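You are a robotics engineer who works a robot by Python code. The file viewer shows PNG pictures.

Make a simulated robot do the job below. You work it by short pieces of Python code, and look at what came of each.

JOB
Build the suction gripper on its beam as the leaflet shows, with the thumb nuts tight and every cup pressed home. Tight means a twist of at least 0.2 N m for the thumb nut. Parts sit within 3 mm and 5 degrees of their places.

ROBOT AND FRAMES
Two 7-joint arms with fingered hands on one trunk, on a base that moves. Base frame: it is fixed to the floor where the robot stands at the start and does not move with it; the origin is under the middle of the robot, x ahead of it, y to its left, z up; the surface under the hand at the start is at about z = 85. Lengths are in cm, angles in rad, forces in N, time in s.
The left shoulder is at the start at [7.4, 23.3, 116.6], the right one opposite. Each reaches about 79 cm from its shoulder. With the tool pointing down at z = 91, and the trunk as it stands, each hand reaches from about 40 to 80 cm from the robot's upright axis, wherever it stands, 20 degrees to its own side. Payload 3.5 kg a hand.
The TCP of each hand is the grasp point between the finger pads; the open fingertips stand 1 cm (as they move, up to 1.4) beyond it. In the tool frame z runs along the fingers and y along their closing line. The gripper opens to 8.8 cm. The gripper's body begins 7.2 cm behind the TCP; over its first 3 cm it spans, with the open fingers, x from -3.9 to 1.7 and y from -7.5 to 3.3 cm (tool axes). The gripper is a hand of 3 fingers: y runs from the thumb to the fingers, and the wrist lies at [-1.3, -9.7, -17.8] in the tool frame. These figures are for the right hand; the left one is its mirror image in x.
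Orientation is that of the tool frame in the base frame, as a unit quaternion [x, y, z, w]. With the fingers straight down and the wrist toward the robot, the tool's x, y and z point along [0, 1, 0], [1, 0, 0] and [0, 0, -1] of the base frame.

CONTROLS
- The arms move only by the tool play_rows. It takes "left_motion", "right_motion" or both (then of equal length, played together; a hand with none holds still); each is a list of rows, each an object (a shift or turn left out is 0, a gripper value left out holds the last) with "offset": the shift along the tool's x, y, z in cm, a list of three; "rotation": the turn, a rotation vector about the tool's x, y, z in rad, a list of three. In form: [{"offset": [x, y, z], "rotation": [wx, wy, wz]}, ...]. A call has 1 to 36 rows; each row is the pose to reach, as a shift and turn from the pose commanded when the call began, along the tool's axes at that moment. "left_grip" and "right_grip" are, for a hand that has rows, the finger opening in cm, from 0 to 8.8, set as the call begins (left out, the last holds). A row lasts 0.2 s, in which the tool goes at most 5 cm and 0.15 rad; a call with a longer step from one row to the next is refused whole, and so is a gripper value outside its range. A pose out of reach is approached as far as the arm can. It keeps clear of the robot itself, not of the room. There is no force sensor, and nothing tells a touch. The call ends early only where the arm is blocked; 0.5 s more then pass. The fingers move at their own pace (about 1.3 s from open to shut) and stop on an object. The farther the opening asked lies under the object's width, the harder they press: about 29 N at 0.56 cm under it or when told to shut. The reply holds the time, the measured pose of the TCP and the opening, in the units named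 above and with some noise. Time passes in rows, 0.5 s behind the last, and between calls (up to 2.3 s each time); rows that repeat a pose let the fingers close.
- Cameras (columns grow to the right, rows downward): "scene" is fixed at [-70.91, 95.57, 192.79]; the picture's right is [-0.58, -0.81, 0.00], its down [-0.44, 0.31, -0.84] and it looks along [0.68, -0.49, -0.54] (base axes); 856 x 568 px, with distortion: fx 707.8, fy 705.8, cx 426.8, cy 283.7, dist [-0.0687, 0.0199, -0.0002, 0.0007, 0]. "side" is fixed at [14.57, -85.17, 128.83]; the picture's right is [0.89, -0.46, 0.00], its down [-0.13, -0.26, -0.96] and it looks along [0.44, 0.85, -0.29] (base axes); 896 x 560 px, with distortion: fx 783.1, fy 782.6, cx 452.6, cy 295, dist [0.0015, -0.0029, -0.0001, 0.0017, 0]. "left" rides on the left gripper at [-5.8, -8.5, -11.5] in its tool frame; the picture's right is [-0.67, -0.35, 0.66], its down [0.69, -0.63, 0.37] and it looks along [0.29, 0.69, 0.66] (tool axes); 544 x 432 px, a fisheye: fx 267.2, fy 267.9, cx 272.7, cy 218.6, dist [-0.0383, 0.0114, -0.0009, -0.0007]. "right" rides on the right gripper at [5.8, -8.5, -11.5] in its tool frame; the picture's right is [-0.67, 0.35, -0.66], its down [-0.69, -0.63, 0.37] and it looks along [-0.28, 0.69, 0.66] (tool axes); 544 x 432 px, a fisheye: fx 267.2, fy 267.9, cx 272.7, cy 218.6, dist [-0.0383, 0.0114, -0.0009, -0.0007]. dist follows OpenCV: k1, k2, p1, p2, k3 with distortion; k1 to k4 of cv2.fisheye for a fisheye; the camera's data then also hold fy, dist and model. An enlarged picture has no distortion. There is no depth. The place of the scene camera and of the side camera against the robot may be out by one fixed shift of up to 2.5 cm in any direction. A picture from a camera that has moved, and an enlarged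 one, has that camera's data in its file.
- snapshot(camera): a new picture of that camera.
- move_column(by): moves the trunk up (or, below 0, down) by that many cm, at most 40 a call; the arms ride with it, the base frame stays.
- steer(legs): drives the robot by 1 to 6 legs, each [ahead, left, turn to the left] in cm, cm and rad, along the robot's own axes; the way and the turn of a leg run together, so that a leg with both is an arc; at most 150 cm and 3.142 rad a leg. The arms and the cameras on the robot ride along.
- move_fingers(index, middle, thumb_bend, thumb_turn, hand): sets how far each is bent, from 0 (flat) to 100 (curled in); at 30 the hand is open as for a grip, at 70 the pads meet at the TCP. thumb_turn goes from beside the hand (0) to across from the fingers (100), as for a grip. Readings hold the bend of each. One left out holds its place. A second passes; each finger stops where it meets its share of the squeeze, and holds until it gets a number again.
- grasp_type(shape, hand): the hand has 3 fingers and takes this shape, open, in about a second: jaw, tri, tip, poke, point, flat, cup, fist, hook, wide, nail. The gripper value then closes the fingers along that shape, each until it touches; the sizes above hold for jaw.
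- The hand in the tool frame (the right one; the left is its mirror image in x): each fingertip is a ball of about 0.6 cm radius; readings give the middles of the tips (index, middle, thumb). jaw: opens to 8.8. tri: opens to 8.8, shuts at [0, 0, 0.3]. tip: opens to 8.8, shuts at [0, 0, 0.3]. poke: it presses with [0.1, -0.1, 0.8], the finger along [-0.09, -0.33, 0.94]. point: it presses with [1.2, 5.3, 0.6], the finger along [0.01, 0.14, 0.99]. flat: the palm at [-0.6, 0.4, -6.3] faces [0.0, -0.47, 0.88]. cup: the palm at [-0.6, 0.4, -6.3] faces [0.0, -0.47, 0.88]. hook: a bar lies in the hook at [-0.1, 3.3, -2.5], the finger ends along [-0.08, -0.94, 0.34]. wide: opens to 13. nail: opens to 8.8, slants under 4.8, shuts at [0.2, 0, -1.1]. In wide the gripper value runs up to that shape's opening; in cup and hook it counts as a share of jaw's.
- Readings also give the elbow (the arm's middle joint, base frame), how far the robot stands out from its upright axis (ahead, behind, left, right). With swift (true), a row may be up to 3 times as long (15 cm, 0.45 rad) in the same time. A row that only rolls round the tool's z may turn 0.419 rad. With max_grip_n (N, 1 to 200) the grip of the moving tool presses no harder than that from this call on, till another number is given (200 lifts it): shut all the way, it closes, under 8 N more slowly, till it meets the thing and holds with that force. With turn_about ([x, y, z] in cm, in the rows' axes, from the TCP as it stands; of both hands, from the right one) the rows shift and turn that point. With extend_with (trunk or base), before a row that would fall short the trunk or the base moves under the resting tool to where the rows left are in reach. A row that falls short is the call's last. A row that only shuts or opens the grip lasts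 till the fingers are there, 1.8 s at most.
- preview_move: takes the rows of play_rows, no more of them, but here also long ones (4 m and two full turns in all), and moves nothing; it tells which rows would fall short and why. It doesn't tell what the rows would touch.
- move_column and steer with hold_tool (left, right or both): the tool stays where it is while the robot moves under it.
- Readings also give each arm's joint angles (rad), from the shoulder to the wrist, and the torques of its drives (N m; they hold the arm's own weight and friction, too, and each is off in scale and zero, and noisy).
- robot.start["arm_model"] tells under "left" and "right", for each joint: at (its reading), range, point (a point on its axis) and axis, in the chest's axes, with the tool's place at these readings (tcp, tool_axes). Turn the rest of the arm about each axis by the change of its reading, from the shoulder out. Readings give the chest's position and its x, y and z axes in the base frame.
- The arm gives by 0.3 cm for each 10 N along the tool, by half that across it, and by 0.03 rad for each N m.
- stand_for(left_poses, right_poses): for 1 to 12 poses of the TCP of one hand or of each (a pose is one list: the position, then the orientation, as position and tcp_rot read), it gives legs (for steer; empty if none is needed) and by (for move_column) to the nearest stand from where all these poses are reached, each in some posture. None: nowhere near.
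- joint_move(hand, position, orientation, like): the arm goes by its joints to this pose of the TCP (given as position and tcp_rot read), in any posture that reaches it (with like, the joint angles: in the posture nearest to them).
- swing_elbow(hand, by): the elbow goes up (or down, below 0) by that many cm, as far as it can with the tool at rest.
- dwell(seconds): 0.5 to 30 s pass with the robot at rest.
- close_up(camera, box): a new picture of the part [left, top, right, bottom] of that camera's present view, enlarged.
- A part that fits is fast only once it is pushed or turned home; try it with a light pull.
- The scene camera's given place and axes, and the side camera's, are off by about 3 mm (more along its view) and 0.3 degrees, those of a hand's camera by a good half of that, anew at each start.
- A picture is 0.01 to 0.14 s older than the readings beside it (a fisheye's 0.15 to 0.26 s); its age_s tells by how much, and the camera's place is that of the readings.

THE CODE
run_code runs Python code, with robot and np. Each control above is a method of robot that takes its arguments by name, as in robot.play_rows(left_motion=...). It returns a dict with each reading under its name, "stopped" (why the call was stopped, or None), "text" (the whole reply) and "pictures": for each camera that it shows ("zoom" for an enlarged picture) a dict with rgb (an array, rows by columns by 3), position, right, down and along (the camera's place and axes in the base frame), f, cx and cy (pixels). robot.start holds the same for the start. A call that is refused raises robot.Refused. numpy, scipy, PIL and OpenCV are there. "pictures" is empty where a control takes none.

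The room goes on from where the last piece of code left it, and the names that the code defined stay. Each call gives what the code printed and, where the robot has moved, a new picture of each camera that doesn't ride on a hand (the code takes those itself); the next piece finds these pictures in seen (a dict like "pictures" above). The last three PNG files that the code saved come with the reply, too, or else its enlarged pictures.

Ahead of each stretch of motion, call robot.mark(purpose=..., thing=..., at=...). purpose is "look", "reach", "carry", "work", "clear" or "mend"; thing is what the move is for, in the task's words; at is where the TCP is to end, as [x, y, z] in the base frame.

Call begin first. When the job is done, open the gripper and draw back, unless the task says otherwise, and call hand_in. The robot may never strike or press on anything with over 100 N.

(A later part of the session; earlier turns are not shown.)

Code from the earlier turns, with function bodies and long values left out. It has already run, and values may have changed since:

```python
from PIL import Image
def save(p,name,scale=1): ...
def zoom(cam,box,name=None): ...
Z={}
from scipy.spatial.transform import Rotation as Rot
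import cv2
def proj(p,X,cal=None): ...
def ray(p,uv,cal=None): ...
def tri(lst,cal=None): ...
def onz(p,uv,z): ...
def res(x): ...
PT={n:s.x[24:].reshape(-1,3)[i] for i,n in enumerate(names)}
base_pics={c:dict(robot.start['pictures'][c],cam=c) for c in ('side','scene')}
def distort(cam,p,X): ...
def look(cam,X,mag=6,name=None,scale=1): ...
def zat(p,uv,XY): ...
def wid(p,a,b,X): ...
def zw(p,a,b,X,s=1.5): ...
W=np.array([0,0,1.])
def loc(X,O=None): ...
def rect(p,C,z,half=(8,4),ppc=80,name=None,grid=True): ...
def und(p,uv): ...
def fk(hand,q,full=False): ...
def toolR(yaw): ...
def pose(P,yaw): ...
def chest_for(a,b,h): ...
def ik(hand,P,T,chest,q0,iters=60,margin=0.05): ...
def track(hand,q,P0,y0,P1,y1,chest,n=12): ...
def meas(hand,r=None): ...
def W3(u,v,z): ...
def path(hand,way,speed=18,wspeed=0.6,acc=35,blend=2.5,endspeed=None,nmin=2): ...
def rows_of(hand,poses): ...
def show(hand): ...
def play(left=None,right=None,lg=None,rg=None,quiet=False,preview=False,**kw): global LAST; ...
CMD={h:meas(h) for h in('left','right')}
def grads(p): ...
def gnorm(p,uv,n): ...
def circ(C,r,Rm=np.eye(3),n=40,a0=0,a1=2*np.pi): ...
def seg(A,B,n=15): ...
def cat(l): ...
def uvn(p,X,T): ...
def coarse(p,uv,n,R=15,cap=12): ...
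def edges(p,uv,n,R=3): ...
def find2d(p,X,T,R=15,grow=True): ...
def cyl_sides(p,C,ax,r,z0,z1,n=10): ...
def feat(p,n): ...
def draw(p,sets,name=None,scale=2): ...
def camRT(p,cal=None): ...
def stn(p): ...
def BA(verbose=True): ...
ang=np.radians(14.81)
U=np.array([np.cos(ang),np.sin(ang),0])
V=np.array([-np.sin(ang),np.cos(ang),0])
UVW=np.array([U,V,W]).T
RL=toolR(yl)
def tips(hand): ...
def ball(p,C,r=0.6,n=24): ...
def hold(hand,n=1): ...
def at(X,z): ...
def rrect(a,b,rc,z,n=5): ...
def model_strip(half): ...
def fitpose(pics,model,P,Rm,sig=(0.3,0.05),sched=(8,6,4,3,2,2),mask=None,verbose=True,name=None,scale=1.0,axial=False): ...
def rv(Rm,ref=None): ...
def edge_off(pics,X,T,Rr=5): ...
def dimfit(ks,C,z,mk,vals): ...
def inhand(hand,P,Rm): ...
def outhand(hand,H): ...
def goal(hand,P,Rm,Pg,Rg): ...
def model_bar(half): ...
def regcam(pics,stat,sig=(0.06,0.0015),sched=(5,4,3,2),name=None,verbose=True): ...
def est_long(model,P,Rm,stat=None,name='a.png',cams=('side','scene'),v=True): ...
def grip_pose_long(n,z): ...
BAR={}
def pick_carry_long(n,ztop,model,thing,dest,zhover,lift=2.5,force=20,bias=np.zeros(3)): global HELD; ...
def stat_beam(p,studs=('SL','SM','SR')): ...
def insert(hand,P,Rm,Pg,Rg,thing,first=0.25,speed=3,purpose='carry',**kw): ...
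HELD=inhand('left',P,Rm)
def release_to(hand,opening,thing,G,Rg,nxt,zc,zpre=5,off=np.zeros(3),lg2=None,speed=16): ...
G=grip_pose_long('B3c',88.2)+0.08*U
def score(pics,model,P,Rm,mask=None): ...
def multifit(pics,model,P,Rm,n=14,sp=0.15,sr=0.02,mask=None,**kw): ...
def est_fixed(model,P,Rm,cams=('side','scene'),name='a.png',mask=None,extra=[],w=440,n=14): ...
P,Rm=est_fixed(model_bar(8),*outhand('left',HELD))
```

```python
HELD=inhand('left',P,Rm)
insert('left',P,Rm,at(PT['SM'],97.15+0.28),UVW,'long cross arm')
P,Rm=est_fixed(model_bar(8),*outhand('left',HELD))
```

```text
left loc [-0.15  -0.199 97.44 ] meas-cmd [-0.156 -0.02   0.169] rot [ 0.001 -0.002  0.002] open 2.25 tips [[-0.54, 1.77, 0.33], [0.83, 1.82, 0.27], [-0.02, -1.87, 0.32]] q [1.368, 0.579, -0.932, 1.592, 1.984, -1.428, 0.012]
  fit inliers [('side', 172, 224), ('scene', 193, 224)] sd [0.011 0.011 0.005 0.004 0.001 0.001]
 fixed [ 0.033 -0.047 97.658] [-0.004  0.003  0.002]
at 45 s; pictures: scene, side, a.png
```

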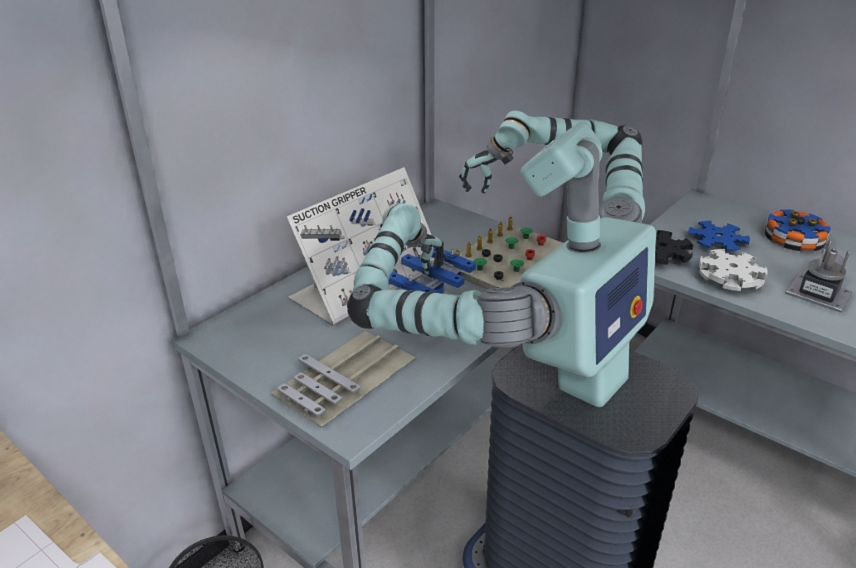

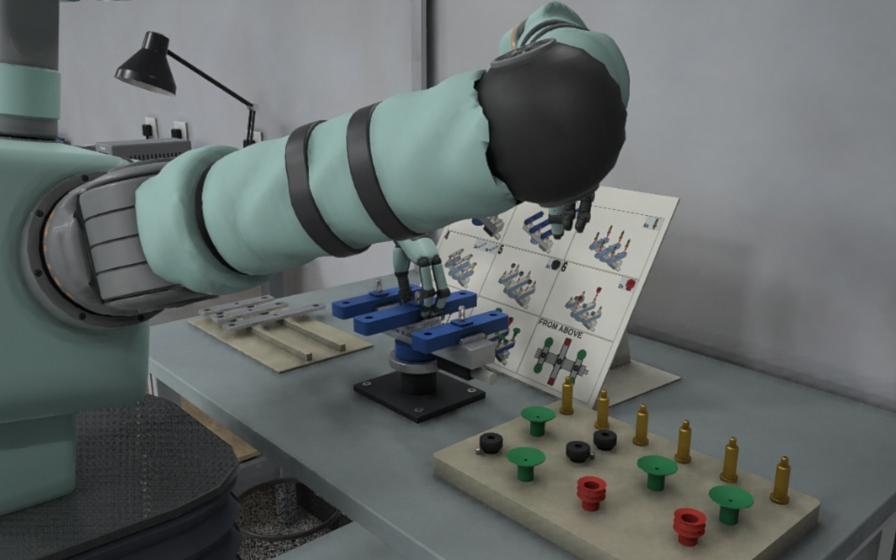

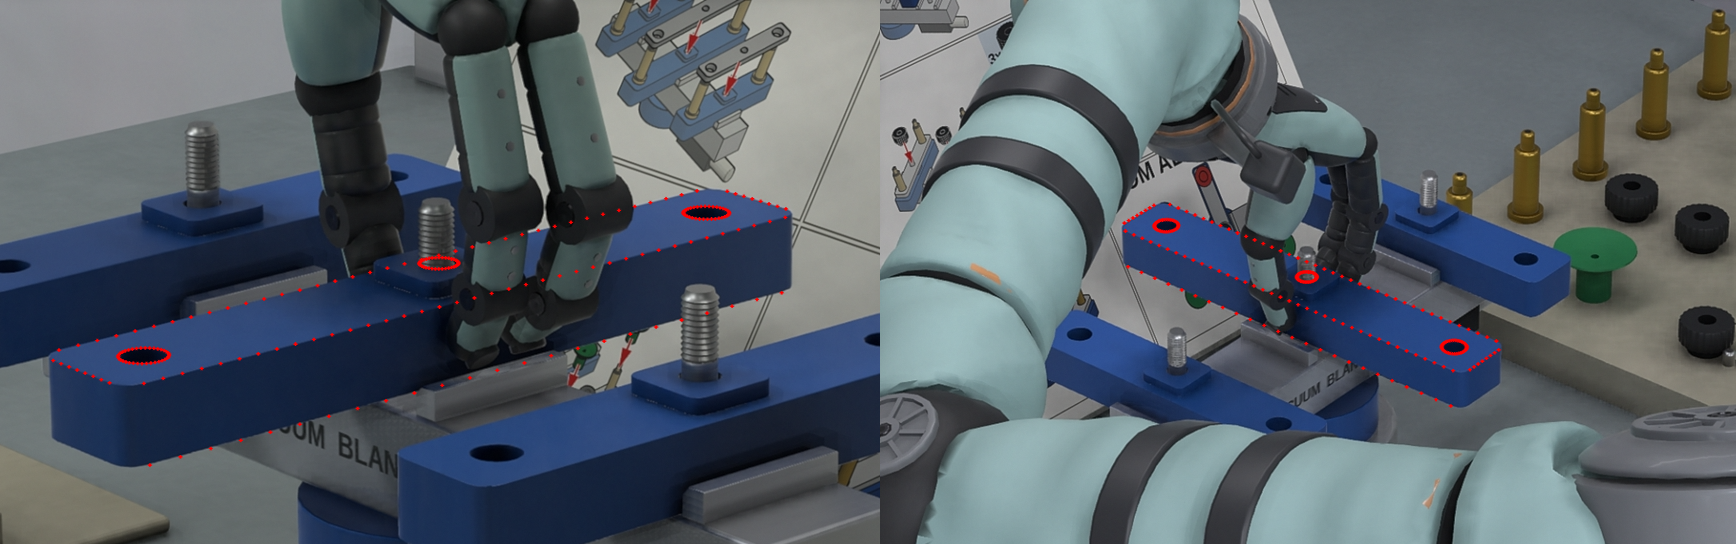

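```python
def model_rev(prof,circles=(),sides=(),nc=36,dens=6):
    """prof: outline (z,r) bottom to top; circles: (z,r); sides: (z0,z1,r)"""
    pz=np.array([a for a,b in prof]);pr_=np.array([b for a,b in prof])
    def f(c):
        l=[circ([0,0,z],r_,n=max(12,int(nc*r_))) for z,r_ in circles]
        s=np.cross([c[0],c[1],0],W); s/=np.linalg.norm(s); d=np.hypot(c[0],c[1]); e=np.array([c[0],c[1],0])/d
        for z0,z1,r_ in sides:
            for sg in(-1,1):
                o=r_*(sg*s*np.sqrt(1-(r_/d)**2)+e*r_/d); l.append(seg(o+z0*W,o+z1*W,max(3,int((z1-z0)*dens))))
        X,T=cat(l); D=c-X; D/=np.linalg.norm(D,axis=1,keepdims=True)
        Q=X[:,None]+D[:,None]*np.linspace(0.05,5,50)[None,:,None]
        ins=np.hypot(Q[...,0],Q[...,1])<np.interp(Q[...,2],pz,pr_,left=0,right=0)-0.03
        k=~ins.any(1); return X[k],T[k]
    return f
def colmask(test):
    def m(p,uv,n):
        if 'hsv' not in p: p['hsv']=cv2.cvtColor(cv2.GaussianBlur(p['rgb'],(3,3),0),cv2.COLOR_RGB2HSV).astype(float)
        H,Wd=p['rgb'].shape[:2]; o=np.zeros(len(uv),bool)
        for s in(-2.5,2.5):
            q=np.round(uv+s*n).astype(int); a=p['hsv'][np.clip(q[:,1],0,H-1),np.clip(q[:,0],0,Wd-1)]
            o|=test(a[:,0]*2,a[:,1]/255,a[:,2]/255)
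        return o*1.0
    return m
GOLD=colmask(lambda h,s,v:(h>25)&(h<62)&(s>0.42)&(v>0.12))
p=Z['s_p']
print('tip',zw(p,(657,280),(723,284),PT['P5']),'shoulder',zw(p,(624,344),(743,352),PT['P5']),'flange top',zw(p,(571,600),(737,616),PT['P5']),'flange bottom',zw(p,(569,625),(735,640),PT['P5']))
ZT=87.06
def mk_stem(fr=0.45,fl=1.4,foot=True):
    prof=[(-fl,fr),(-0.001,fr),(0,.9),(.35,.9),(.351,.64),(3.6,.64),(3.7,.55),(3.701,.35),(4.55,.35),(4.69,.2)]
    return model_rev(prof,[(0.02,.88),(.33,.88),(4.7,.15)],[(.6,3.45,.64),(3.85,4.45,.35),(.05,.3,.9)]+([(-fl+.25,-.15,fr)] if foot else []),dens=9)
STEM0=mk_stem(foot=False)
for n in ('P1','P4'):
    P,Rm=est_fixed(STEM0,at(PT[n],ZT),UVW,mask=GOLD,n=1,extra=[look('right',PT[n]-[0,0,2],6)]); print(loc(PT[n]))
def yawR(a): return toolR(ang+a)
def grip_pose_round(C,z,a,dx=0.2,dy=0.0):
    Rt=yawR(a); return at(C,z)+Rt[:,0]*dx+Rt[:,1]*dy,Rt
G,Rg=grip_pose_round(PT['P1'],89.9+0.3,0.0)
pR=path('right',[(G+[0,0,9],None,5),(G+[0,0,3.2],Rg)],speed=12,endspeed=15)
c=CMD['left'][0]; WL=at(PT['K3c'],96)
pL=path('left',[(at(c,104),RL,2.5),(at(WL,104)-8*V,None,7),(WL,RL)],speed=18)
play(left=pL,right=pR,preview=True);
```

```text
tip (np.float64(91.51), np.float64(0.7)) shoulder (np.float64(90.69), np.float64(1.27)) flange top (np.float64(87.39), np.float64(1.79)) flange bottom (np.float64(87.08), np.float64(1.79))
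  fit inliers [('side', 85, 118), ('scene', 23, 118), ('right', 30, 118)] sd [0.018 0.021 0.018 0.007 0.006 0.05 ]
 fixed [  7.048 -19.958  87.084] [ 0.015 -0.015 -0.   ]
[  7.007 -19.989  91.771]
  fit inliers [('side', 80, 118), ('scene', 28, 119), ('right', 76, 118)] sd [0.013 0.013 0.013 0.005 0.005 0.05 ]
 fixed [  7.126 -36.129  86.979] [0.001 0.002 0.   ]
[  7.018 -36.188  91.764]
16 rows: every row is in reach
left fingertips at the last pose, as now bent (base frame): [[46.7, 40.0, 95.6], [48.1, 40.3, 95.6], [46.3, 43.7, 95.6]]
right fingertips at the last pose, as now bent (base frame): [[70.3, -10.9, 93.1], [70.7, -12.3, 93.1], [66.3, -12.5, 93.2]]
at 45 s; pictures: scene, side, a.png
```

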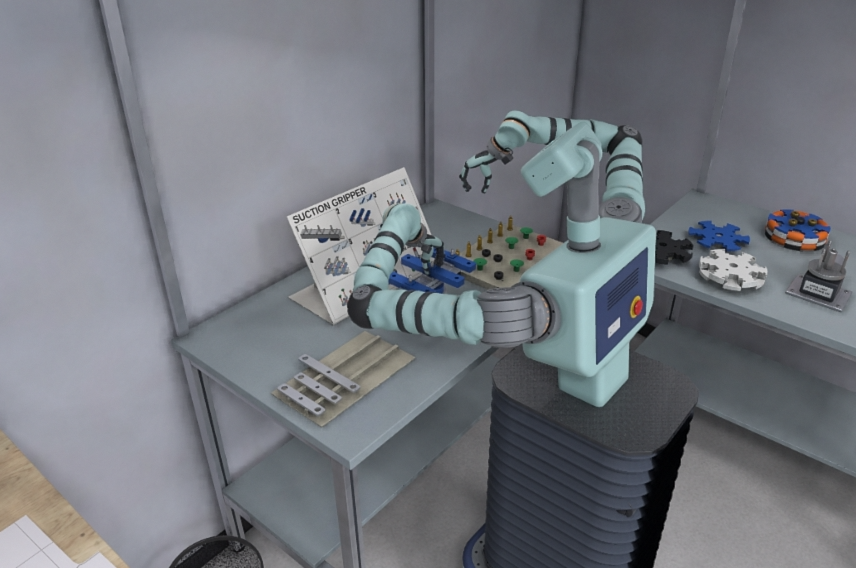

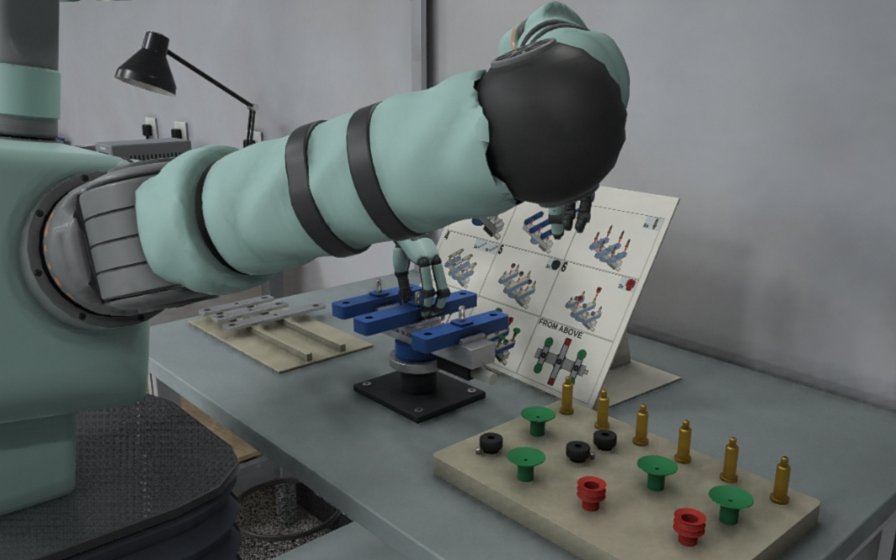

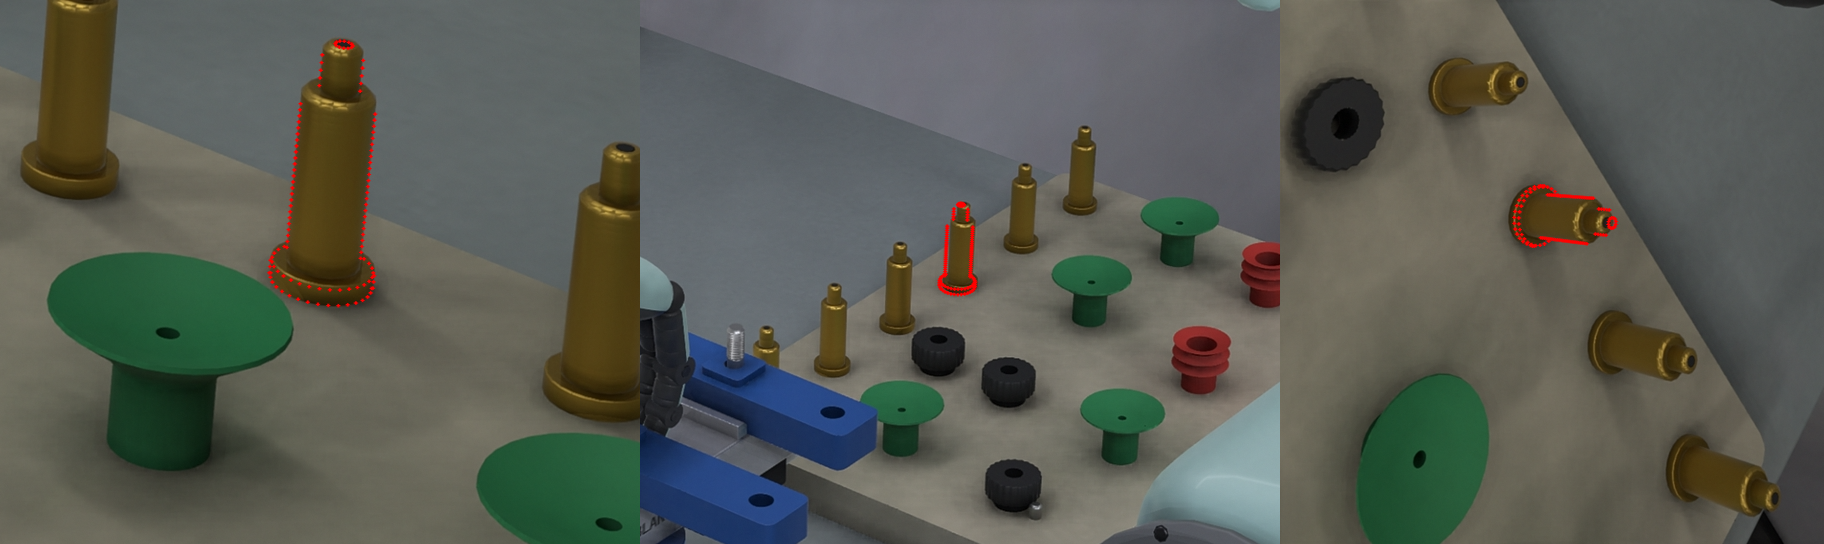

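```python
G,Rg=grip_pose_round(PT['P1'],89.9+0.3,0.08)
pR=path('right',[(G+[0,0,9],None,5),(G+[0,0,3.2],Rg)],speed=12,endspeed=15)
robot.mark(purpose='clear',thing='long cross arm',at=WL.tolist())
play(left=hold('left'),lg=4.2,quiet=True)
robot.mark(purpose='reach',thing='first stem',at=(G+[0,0,3.2]).tolist())
play(left=pL,right=pR,rg=2.8)
for k,n,h in(('L','SL',5.5),('M','SM',8),('R','SR',5.5)):
    BAR[k]=est_fixed(model_bar(h),at(PT[n],97.15),UVW,n=3,name='a.png' if k=='M' else None)
p=look('side',PT['P1'],6); im1=draw(p,[(proj(p,ball(p,t)[0]),(255,0,0)) for t in tips('right')],None,1)
p=look('right',PT['P1'],3); im2=draw(p,[(proj(p,ball(p,t)[0]),(255,0,0)) for t in tips('right')]+[(proj(p,feat(p,'P1')[0]),(0,255,255))],None,1)
Image.fromarray(np.hstack([im1[:544],im2])).save('b.png')
```

```text
left loc [-0.094 37.727 95.83 ] meas-cmd [ 0.012 -0.047 -0.17 ] rot [-0.002 -0.002 -0.006] open 4.26 tips [[-0.56, 2.7, 0.27], [0.88, 2.66, 0.31], [-0.03, -2.84, 0.24]] q [0.855, 1.311, -0.552, 1.532, 2.58, -1.763, -0.686]
right loc [  7.164 -19.758  93.45 ] meas-cmd [0.173 0.032 0.05 ] rot [0.009 0.002 0.004] open 2.89 tips [[0.55, 2.01, 0.32], [-0.93, 1.94, 0.29], [-0.05, -2.01, 0.21]] q [1.415, 1.295, -1.36, 1.927, -2.44, 1.136, -2.358]
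  fit inliers [('side', 70, 204), ('scene', 187, 204)] sd [0.014 0.013 0.009 0.006 0.002 0.003]
 fixed [-0.012  8.517 97.132] [0.002 0.001 0.001]
  fit inliers [('side', 182, 224), ('scene', 206, 224)] sd [0.01  0.01  0.005 0.004 0.001 0.001]
 fixed [-0.    -0.041 97.148] [-0.  0. -0.]
  fit inliers [('side', 165, 204), ('scene', 182, 204)] sd [0.011 0.012 0.005 0.004 0.001 0.002]
 fixed [ 0.054 -8.451 97.146] [-0.001 -0.    -0.002]
at 51 s; pictures: scene, side, a.png, b.png
```

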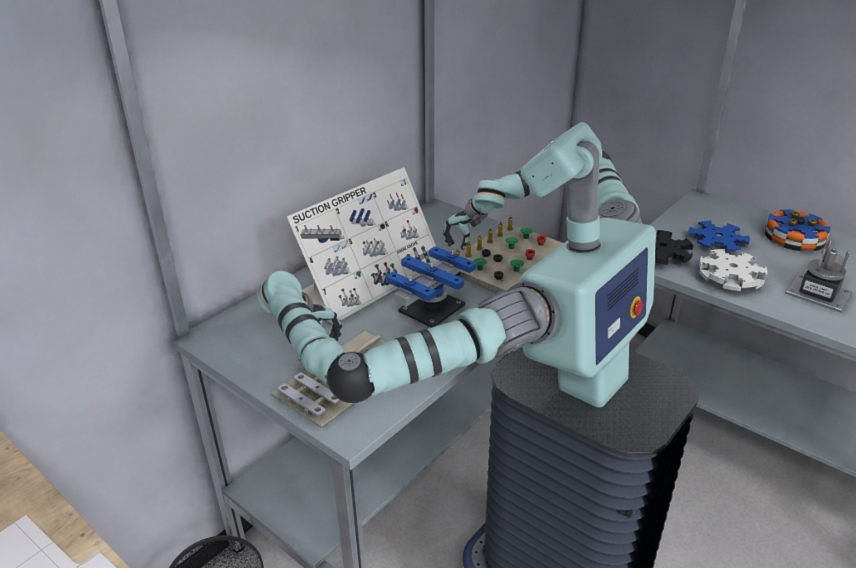

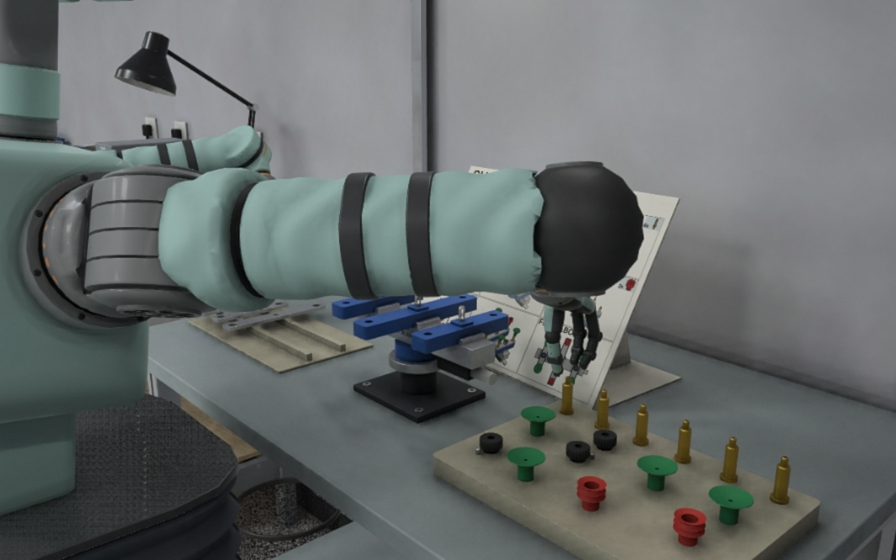

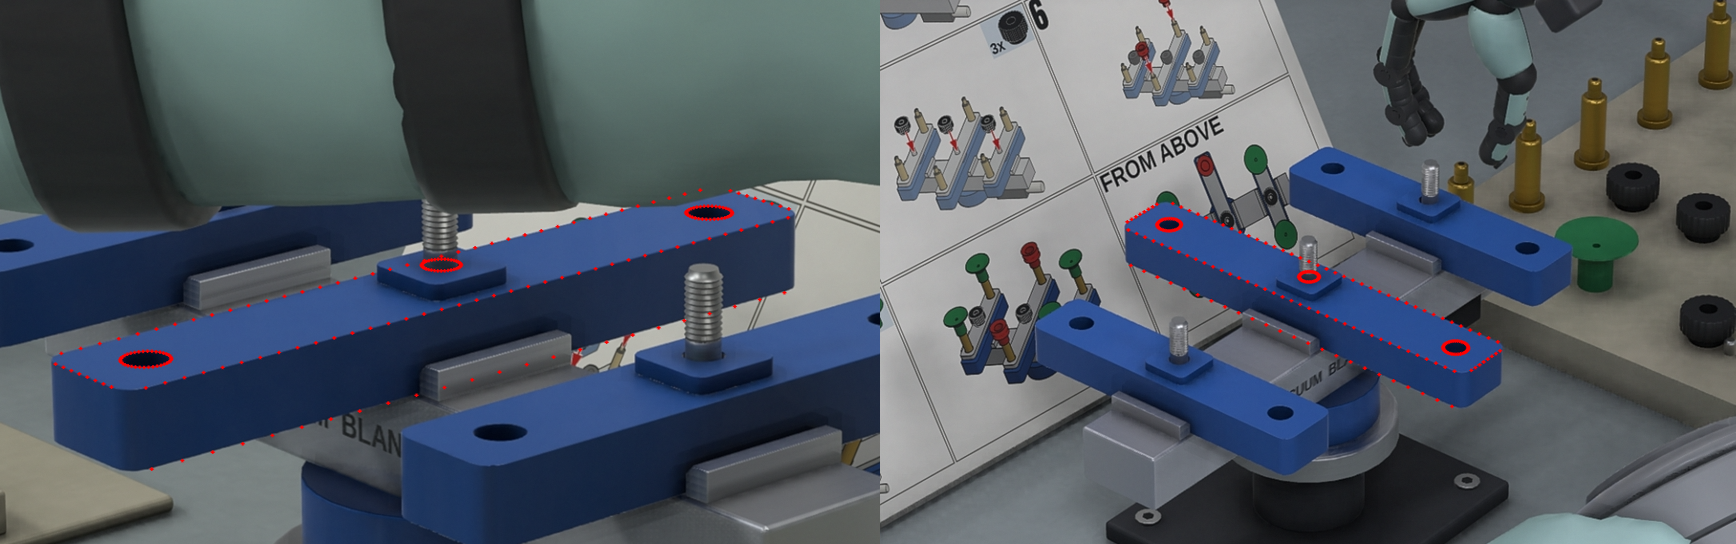

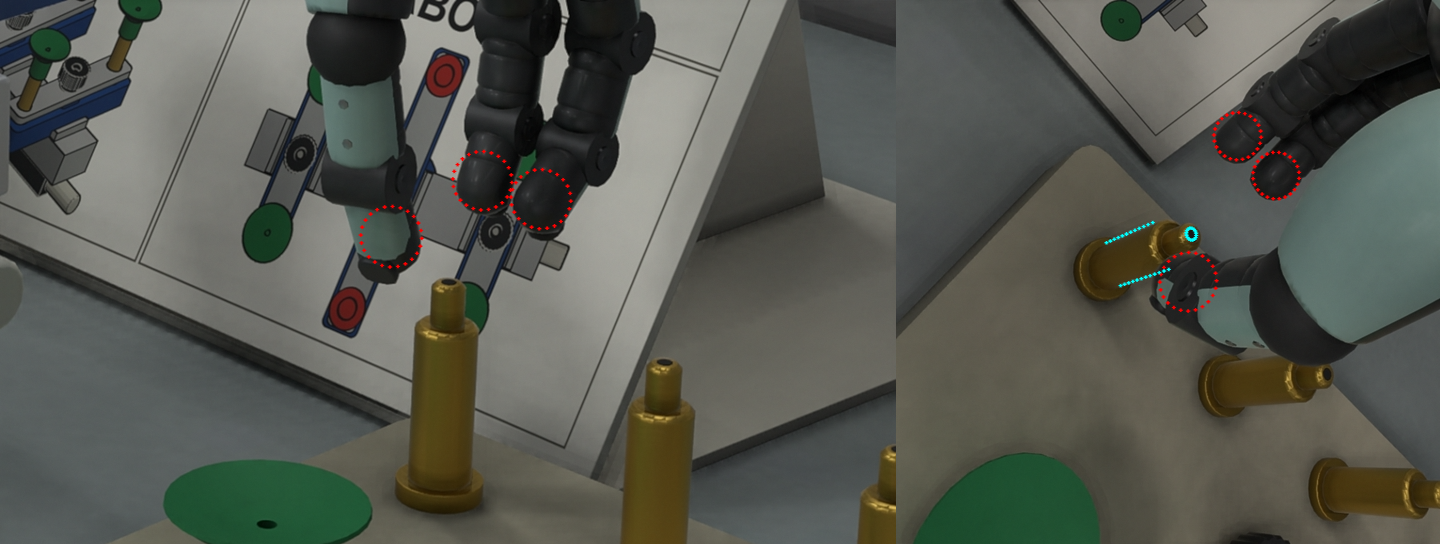

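```python
def err(hand): return meas(hand)[0]-CMD[hand][0]
robot.mark(purpose='reach',thing='first stem',at=G.tolist())
play(right=path('right',[(G-err('right'),Rg)],speed=6,acc=15))
play(right=hold('right'),rg=0,max_grip_n=12)
P,Rm=est_fixed(STEM0,at(PT['P1'],ZT),UVW,cams=('side',),mask=GOLD,n=6,extra=[look('right',PT['P1']-[0,0,2],5)]); print(loc(PT['P1']))
print(inhand('right',P,Rm))
```

```text
right loc [  6.885 -19.912  90.13 ] meas-cmd [ 0.067 -0.091 -0.02 ] rot [0.009 0.002 0.004] open 2.89 tips [[0.55, 2.01, 0.32], [-0.93, 1.94, 0.29], [-0.05, -2.01, 0.21]] q [1.349, 1.265, -1.375, 1.913, -2.515, 1.093, -2.299]
right loc [  6.892 -19.924  90.12 ] meas-cmd [ 0.075 -0.103 -0.03 ] rot [0.007 0.004 0.004] open 0.68 tips [[0.53, 0.59, 0.32], [-0.87, 0.67, 0.27], [0.13, -1.15, 0.21]] q [1.349, 1.265, -1.375, 1.913, -2.515, 1.093, -2.299]
  fit inliers [('side', 63, 118), ('right', 35, 117)] sd [0.012 0.011 0.015 0.004 0.005 0.05 ]
 fixed [  6.835 -20.104  87.176] [ 0.011 -0.035  0.007]
[  7.007 -19.989  91.771]
(array([-0.197, -0.063,  2.943]), array([[-0.077,  0.997, -0.   ],
       [ 0.996,  0.077, -0.038],
       [-0.038, -0.003, -0.999]]))
at 54 s; pictures: scene, side, a.png
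```

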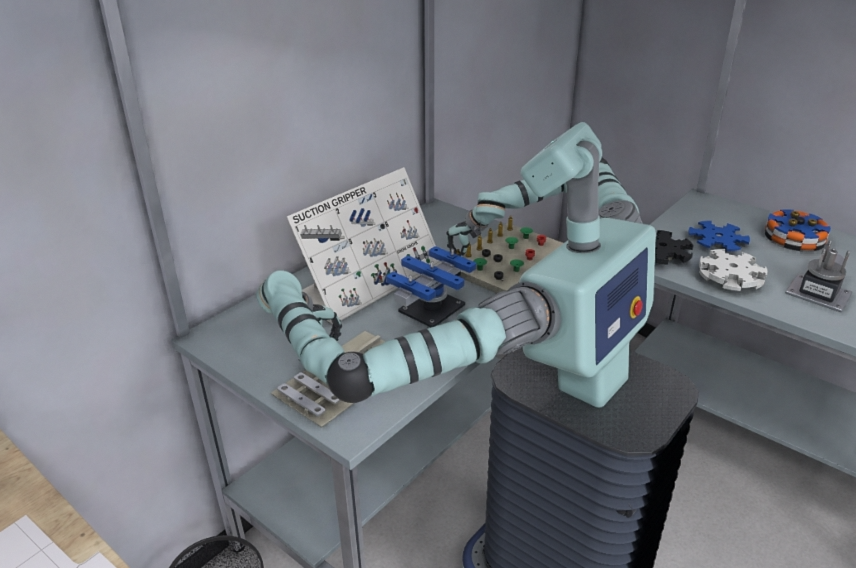

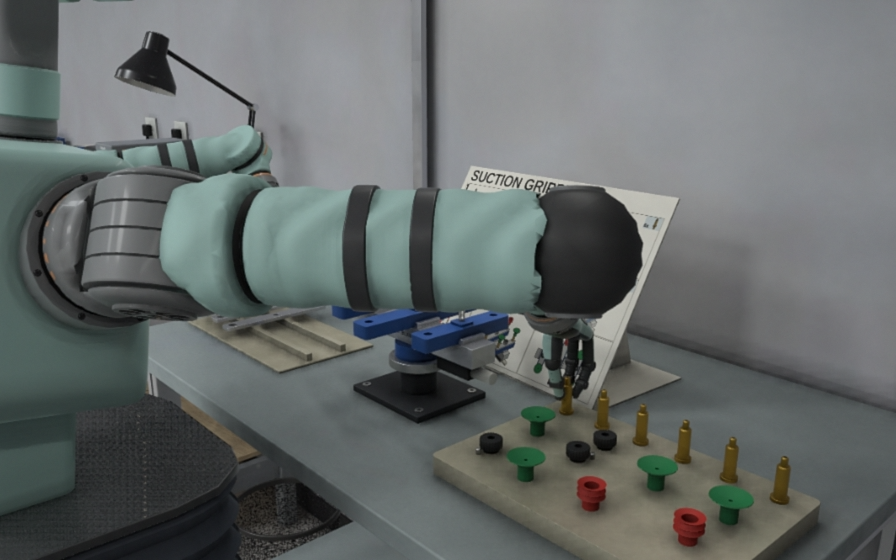

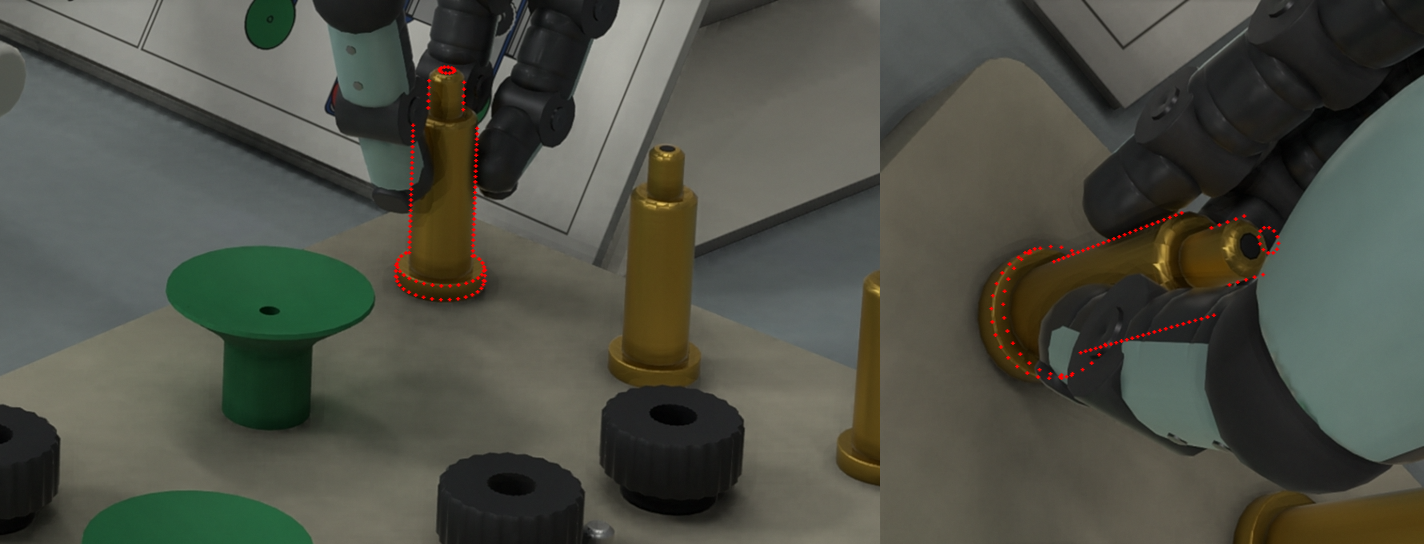

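```python
HOLE={}
for k,h in(('L',5.5),('M',8),('R',5.5)):
    for s,nm in((1,'f'),(-1,'n')): HOLE[k+nm]=at(BAR[k][0]+BAR[k][1][:,0]*h*s,97.147)
P,Rm=at(PT['P1'],ZT)+np.array([-0.03,-0.05,0]),UVW.copy()
HELD=inhand('right',P,Rm)
def turnz(a): return Rot.from_rotvec([0,0,a]).as_matrix()
Pg,Rg=goal('right',P,Rm,HOLE['Lf']+[0,0,2.6],turnz(0.12)@UVW); c=CMD['right'][0]
pp=path('right',[(c+[0,0,3],CMD['right'][1],0.5),(at(c,Pg[2]+2.5),None,7),(Pg+[0,0,2.5],None,2.5),(Pg,Rg)],speed=15,acc=15,endspeed=15)
robot.mark(purpose='carry',thing='first stem',at=Pg.tolist())
play(right=pp)
P,Rm=outhand('right',HELD); print(loc(P),rv(Rm))
def trio(X,cams=('side','scene','right'),mags=None,name='a.png'):
    ims=[]
    for i,c in enumerate(cams):
        im=look(c,X,(mags or {}).get(c,6 if c in base_pics or c=='left' else 4))['rgb'][:544]; m=im.shape[1]//2; w=min(m,320 if len(cams)<4 else 240); ims.append(im[:,m-w:m+w])
    Image.fromarray(np.hstack(ims)).save(name)
trio(P,('side','scene','right','left'))
```

```text
right loc [  5.324   8.728 102.93 ] meas-cmd [0.007 0.018 0.093] rot [0.    0.003 0.002] open 0.72 tips [[0.53, 0.59, 0.32], [-0.87, 0.67, 0.27], [0.14, -0.99, 0.21]] q [1.854, 0.597, -1.396, 1.646, -2.44, 1.532, -2.251]
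[ 5.414  8.611 99.871] [-0.007 -0.001  0.118]
at 59 s; pictures: scene, side, a.png
```

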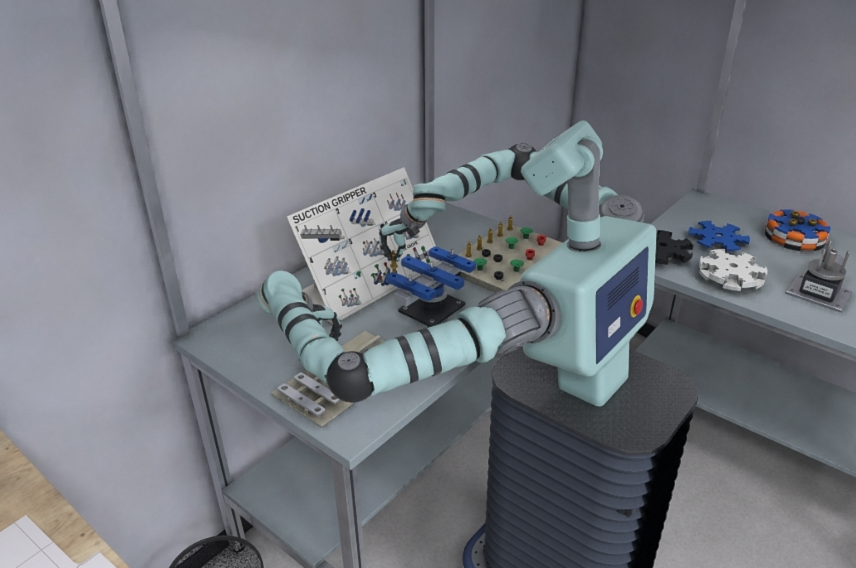

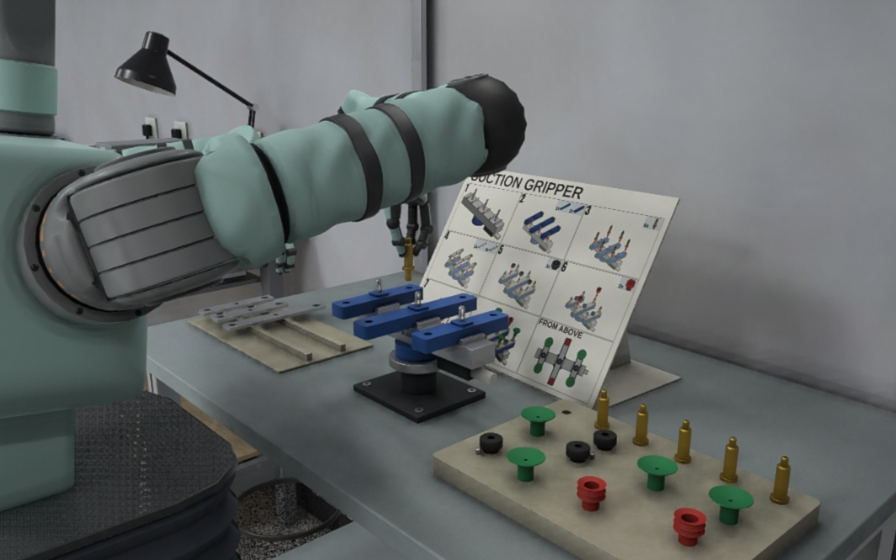

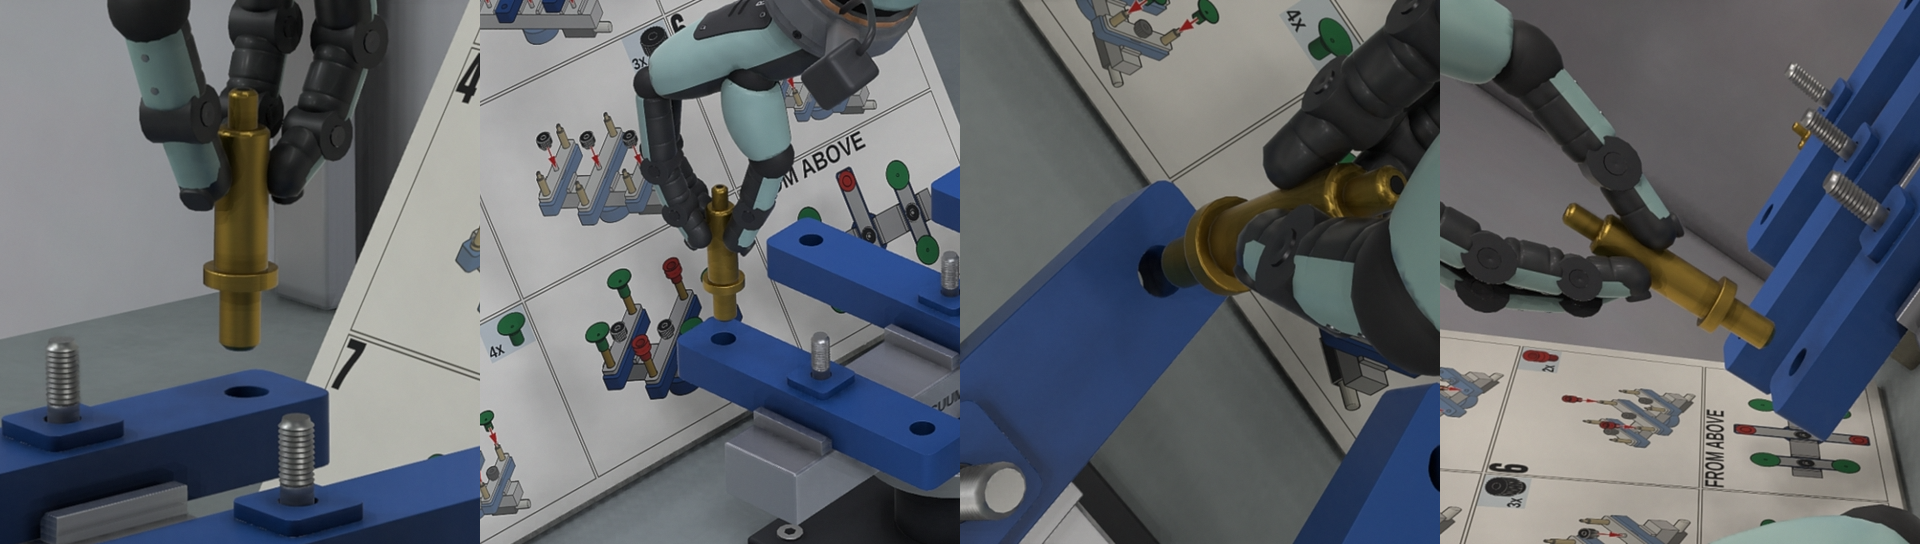

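```python
def mk_stem(fr=0.49,fl=1.6):
    prof=[(-fl,fr-.1),(-fl+.12,fr),(-0.001,fr),(0,.9),(.35,.9),(.351,.64),(3.6,.64),(3.7,.55),(3.701,.35),(4.55,.35),(4.69,.2)]
    return model_rev(prof,[(0.02,.88),(.33,.88),(4.7,.15),(-fl,fr-.1)],[(.6,3.45,.64),(3.85,4.45,.35),(.05,.3,.9),(-fl+.2,-.15,fr)],dens=9)
STEM=mk_stem()
P,Rm=est_fixed(STEM,P,Rm,mask=GOLD,n=8)
print('foot',loc(P-1.6*Rm[:,2]),'hole',loc(HOLE['Lf']))
def stat_bars(p):
    l=[]
    for k,h in(('L',5.5),('M',8),('R',5.5)):
        Pb,Rb=BAR[k]; X,T=model_bar(h)(Rb.T@(camRT(p)[1]-Pb)); l.append((X@Rb.T+Pb,T@Rb.T))
    return cat(l)
hl=[look('left',P,6),look('left',W3(0,4,97),4)]; regcam(hl,stat_bars,sig=(0.08,0.002),sched=(8,6,4,3,2))
hr=[look('right',P,4),look('right',W3(0,6,97),2.2)]; regcam(hr,stat_bars,sig=(0.08,0.002),sched=(10,8,6,4,3,2),name='c.png')
P2,R2=est_fixed(STEM,P,Rm,cams=(),extra=[hl[0],hr[0]],mask=GOLD,n=8,name='b.png'); print('foot',loc(P2-1.6*R2[:,2]))
```

```text
fit inliers [('side', 76, 141), ('scene', 85, 143)] sd [0.01  0.014 0.013 0.007 0.005 0.05 ]
 fixed [ 5.313  8.515 99.865] [0.02  0.028 0.125]
foot [ 5.266  8.543 98.266] hole [ 5.488  8.522 97.147]
  reg left [0.046 0.025 0.028] [-1.215  2.107 -0.398] inl 837
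  reg right [-0.034 -0.069 -0.076] [ 0.163 -1.502 -0.906] inl 572
  fit inliers [('left', 83, 142), ('right', 46, 126)] sd [0.012 0.012 0.014 0.005 0.005 0.05 ]
 fixed [ 5.324  8.595 99.837] [0.016 0.021 0.133]
foot [ 5.289  8.619 98.238]
at 59 s; pictures: a.png, c.png, b.png
```

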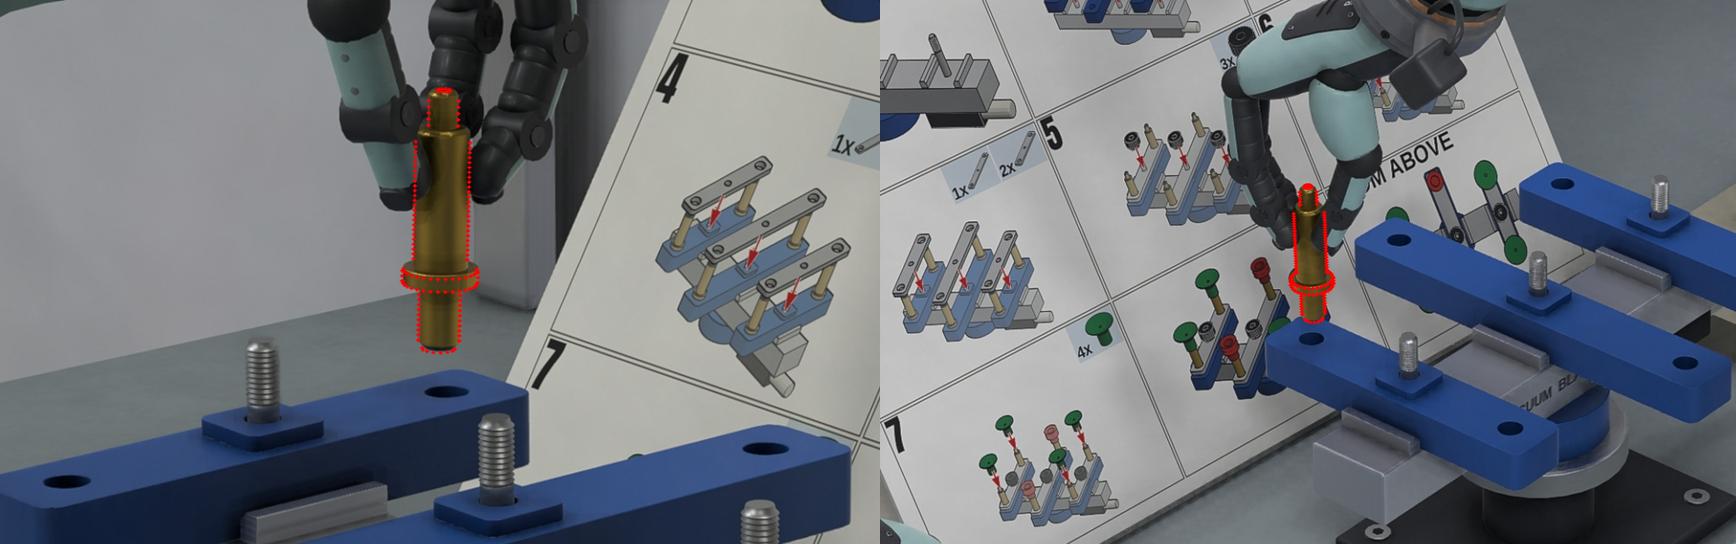

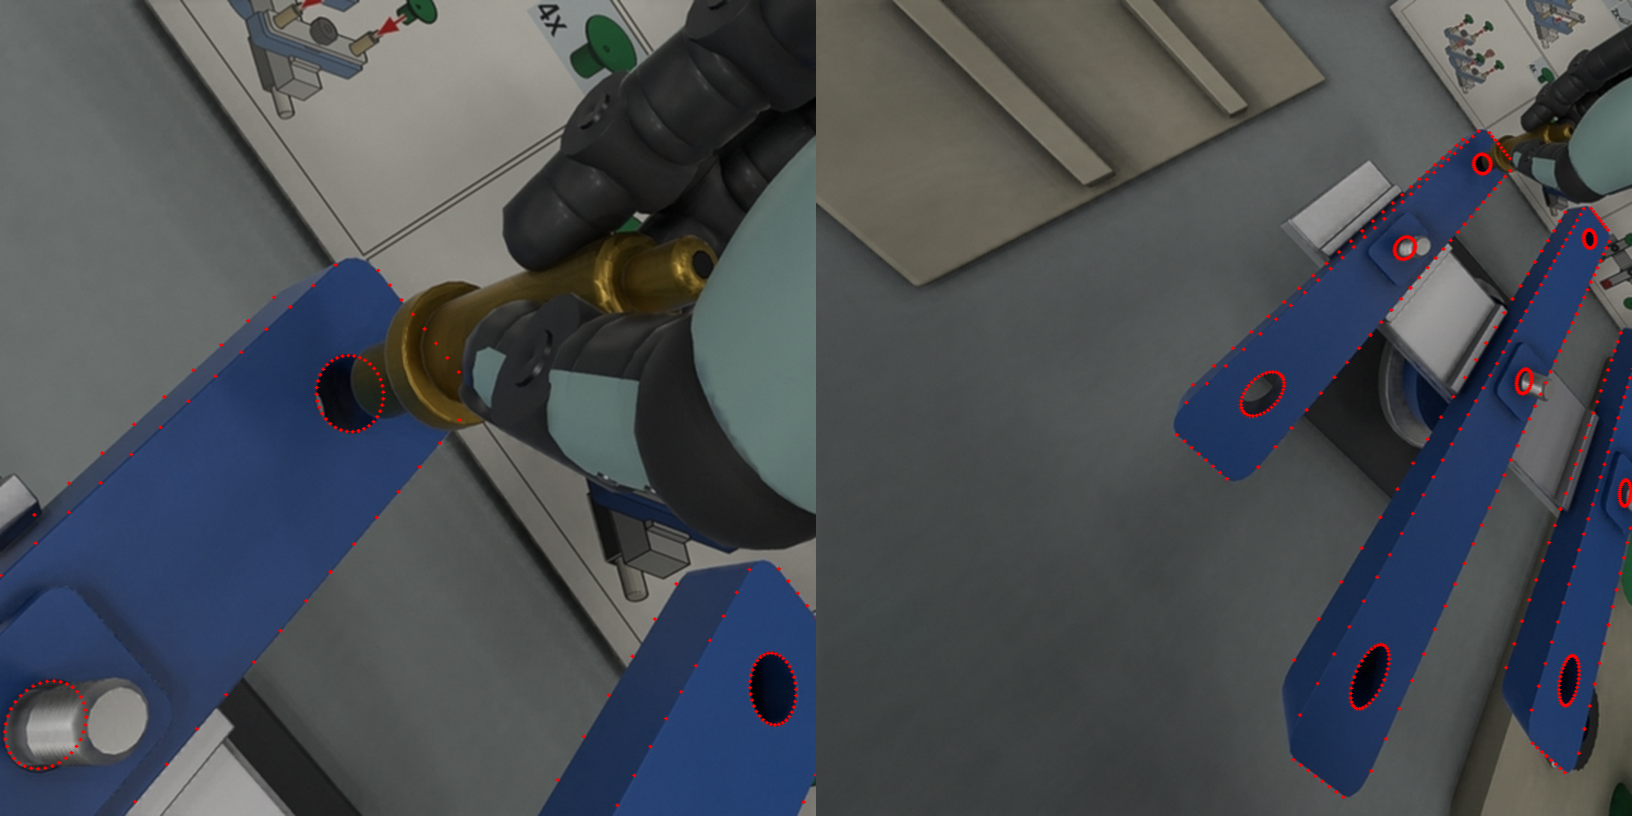

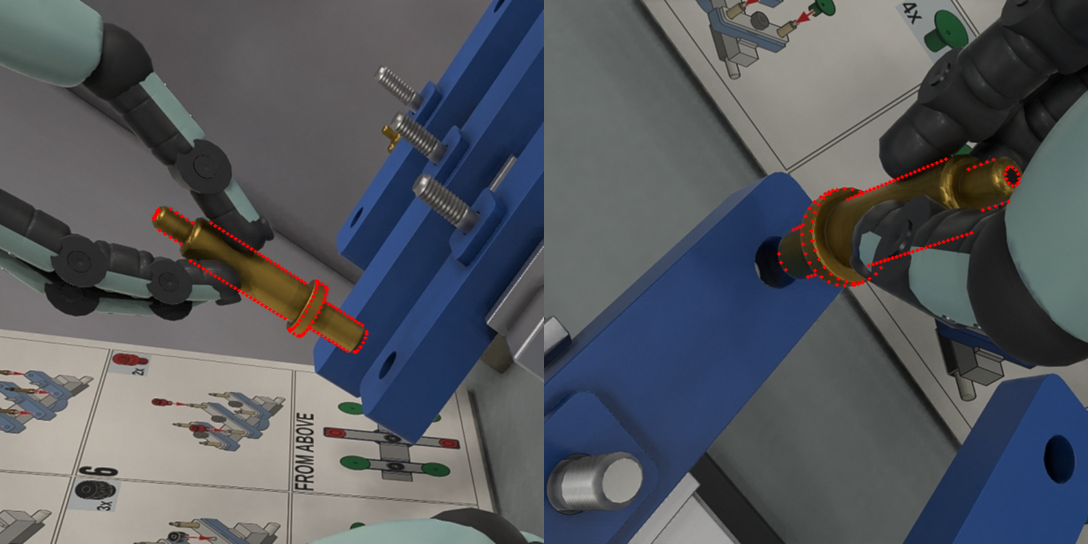

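```python
def radius_scan(p,P,Rm,z0,z1,r0,mask=GOLD):
    out=[]
    X,T=cyl_sides(p,P,Rm[:,2],r0,z0,z1,20); uv,n=uvn(p,X,T); s,w=edges(p,uv,n,5); w=w*mask(p,uv+n*s[:,None],n)
    X2,_=cyl_sides(p,P,Rm[:,2],r0+0.01,z0,z1,20); k=((proj(p,X2)-uv)*n).sum(1)/0.01
    return [round(r0+float(np.median((s/k)[sl][w[sl]>.3])),3) if (w[sl]>.3).sum()>4 else None for sl in(slice(0,20),slice(20,40))]
for p in [look('side',P,6),look('scene',P,6),hl[0]]:
    print(p['cam'],'foot',radius_scan(p,P,Rm,-1.3,-.4,.49),'body',radius_scan(p,P,Rm,.7,1.8,.64),'tip',radius_scan(p,P,Rm,3.95,4.45,.35),'flange',radius_scan(p,P,Rm,.08,.28,.9))
p=look('side',P+[0,0,1.5],6); im=draw(p,[(proj(p,STEM(Rm.T@(camRT(p)[1]-P))[0]@Rm.T+P),(255,0,0))],None,3.5); c=proj(p,P+[0,0,1.5])*3.5
im0=draw(p,[],None,3.5)
sl=(slice(int(c[1])-520,int(c[1])+520),slice(int(c[0])-200,int(c[0])+200))
Image.fromarray(np.hstack([im[sl],im0[sl]])).save('a.png')
```

```text
side foot [0.49, 0.463] body [0.637, 0.631] tip [0.356, 0.326] flange [0.87, 0.864]
scene foot [0.458, 0.511] body [0.609, 0.65] tip [0.308, 0.35] flange [0.868, 0.9]
left foot [0.446, 0.535] body [0.617, 0.632] tip [0.328, 0.35] flange [0.868, 0.892]
at 59 s; pictures: a.png
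```

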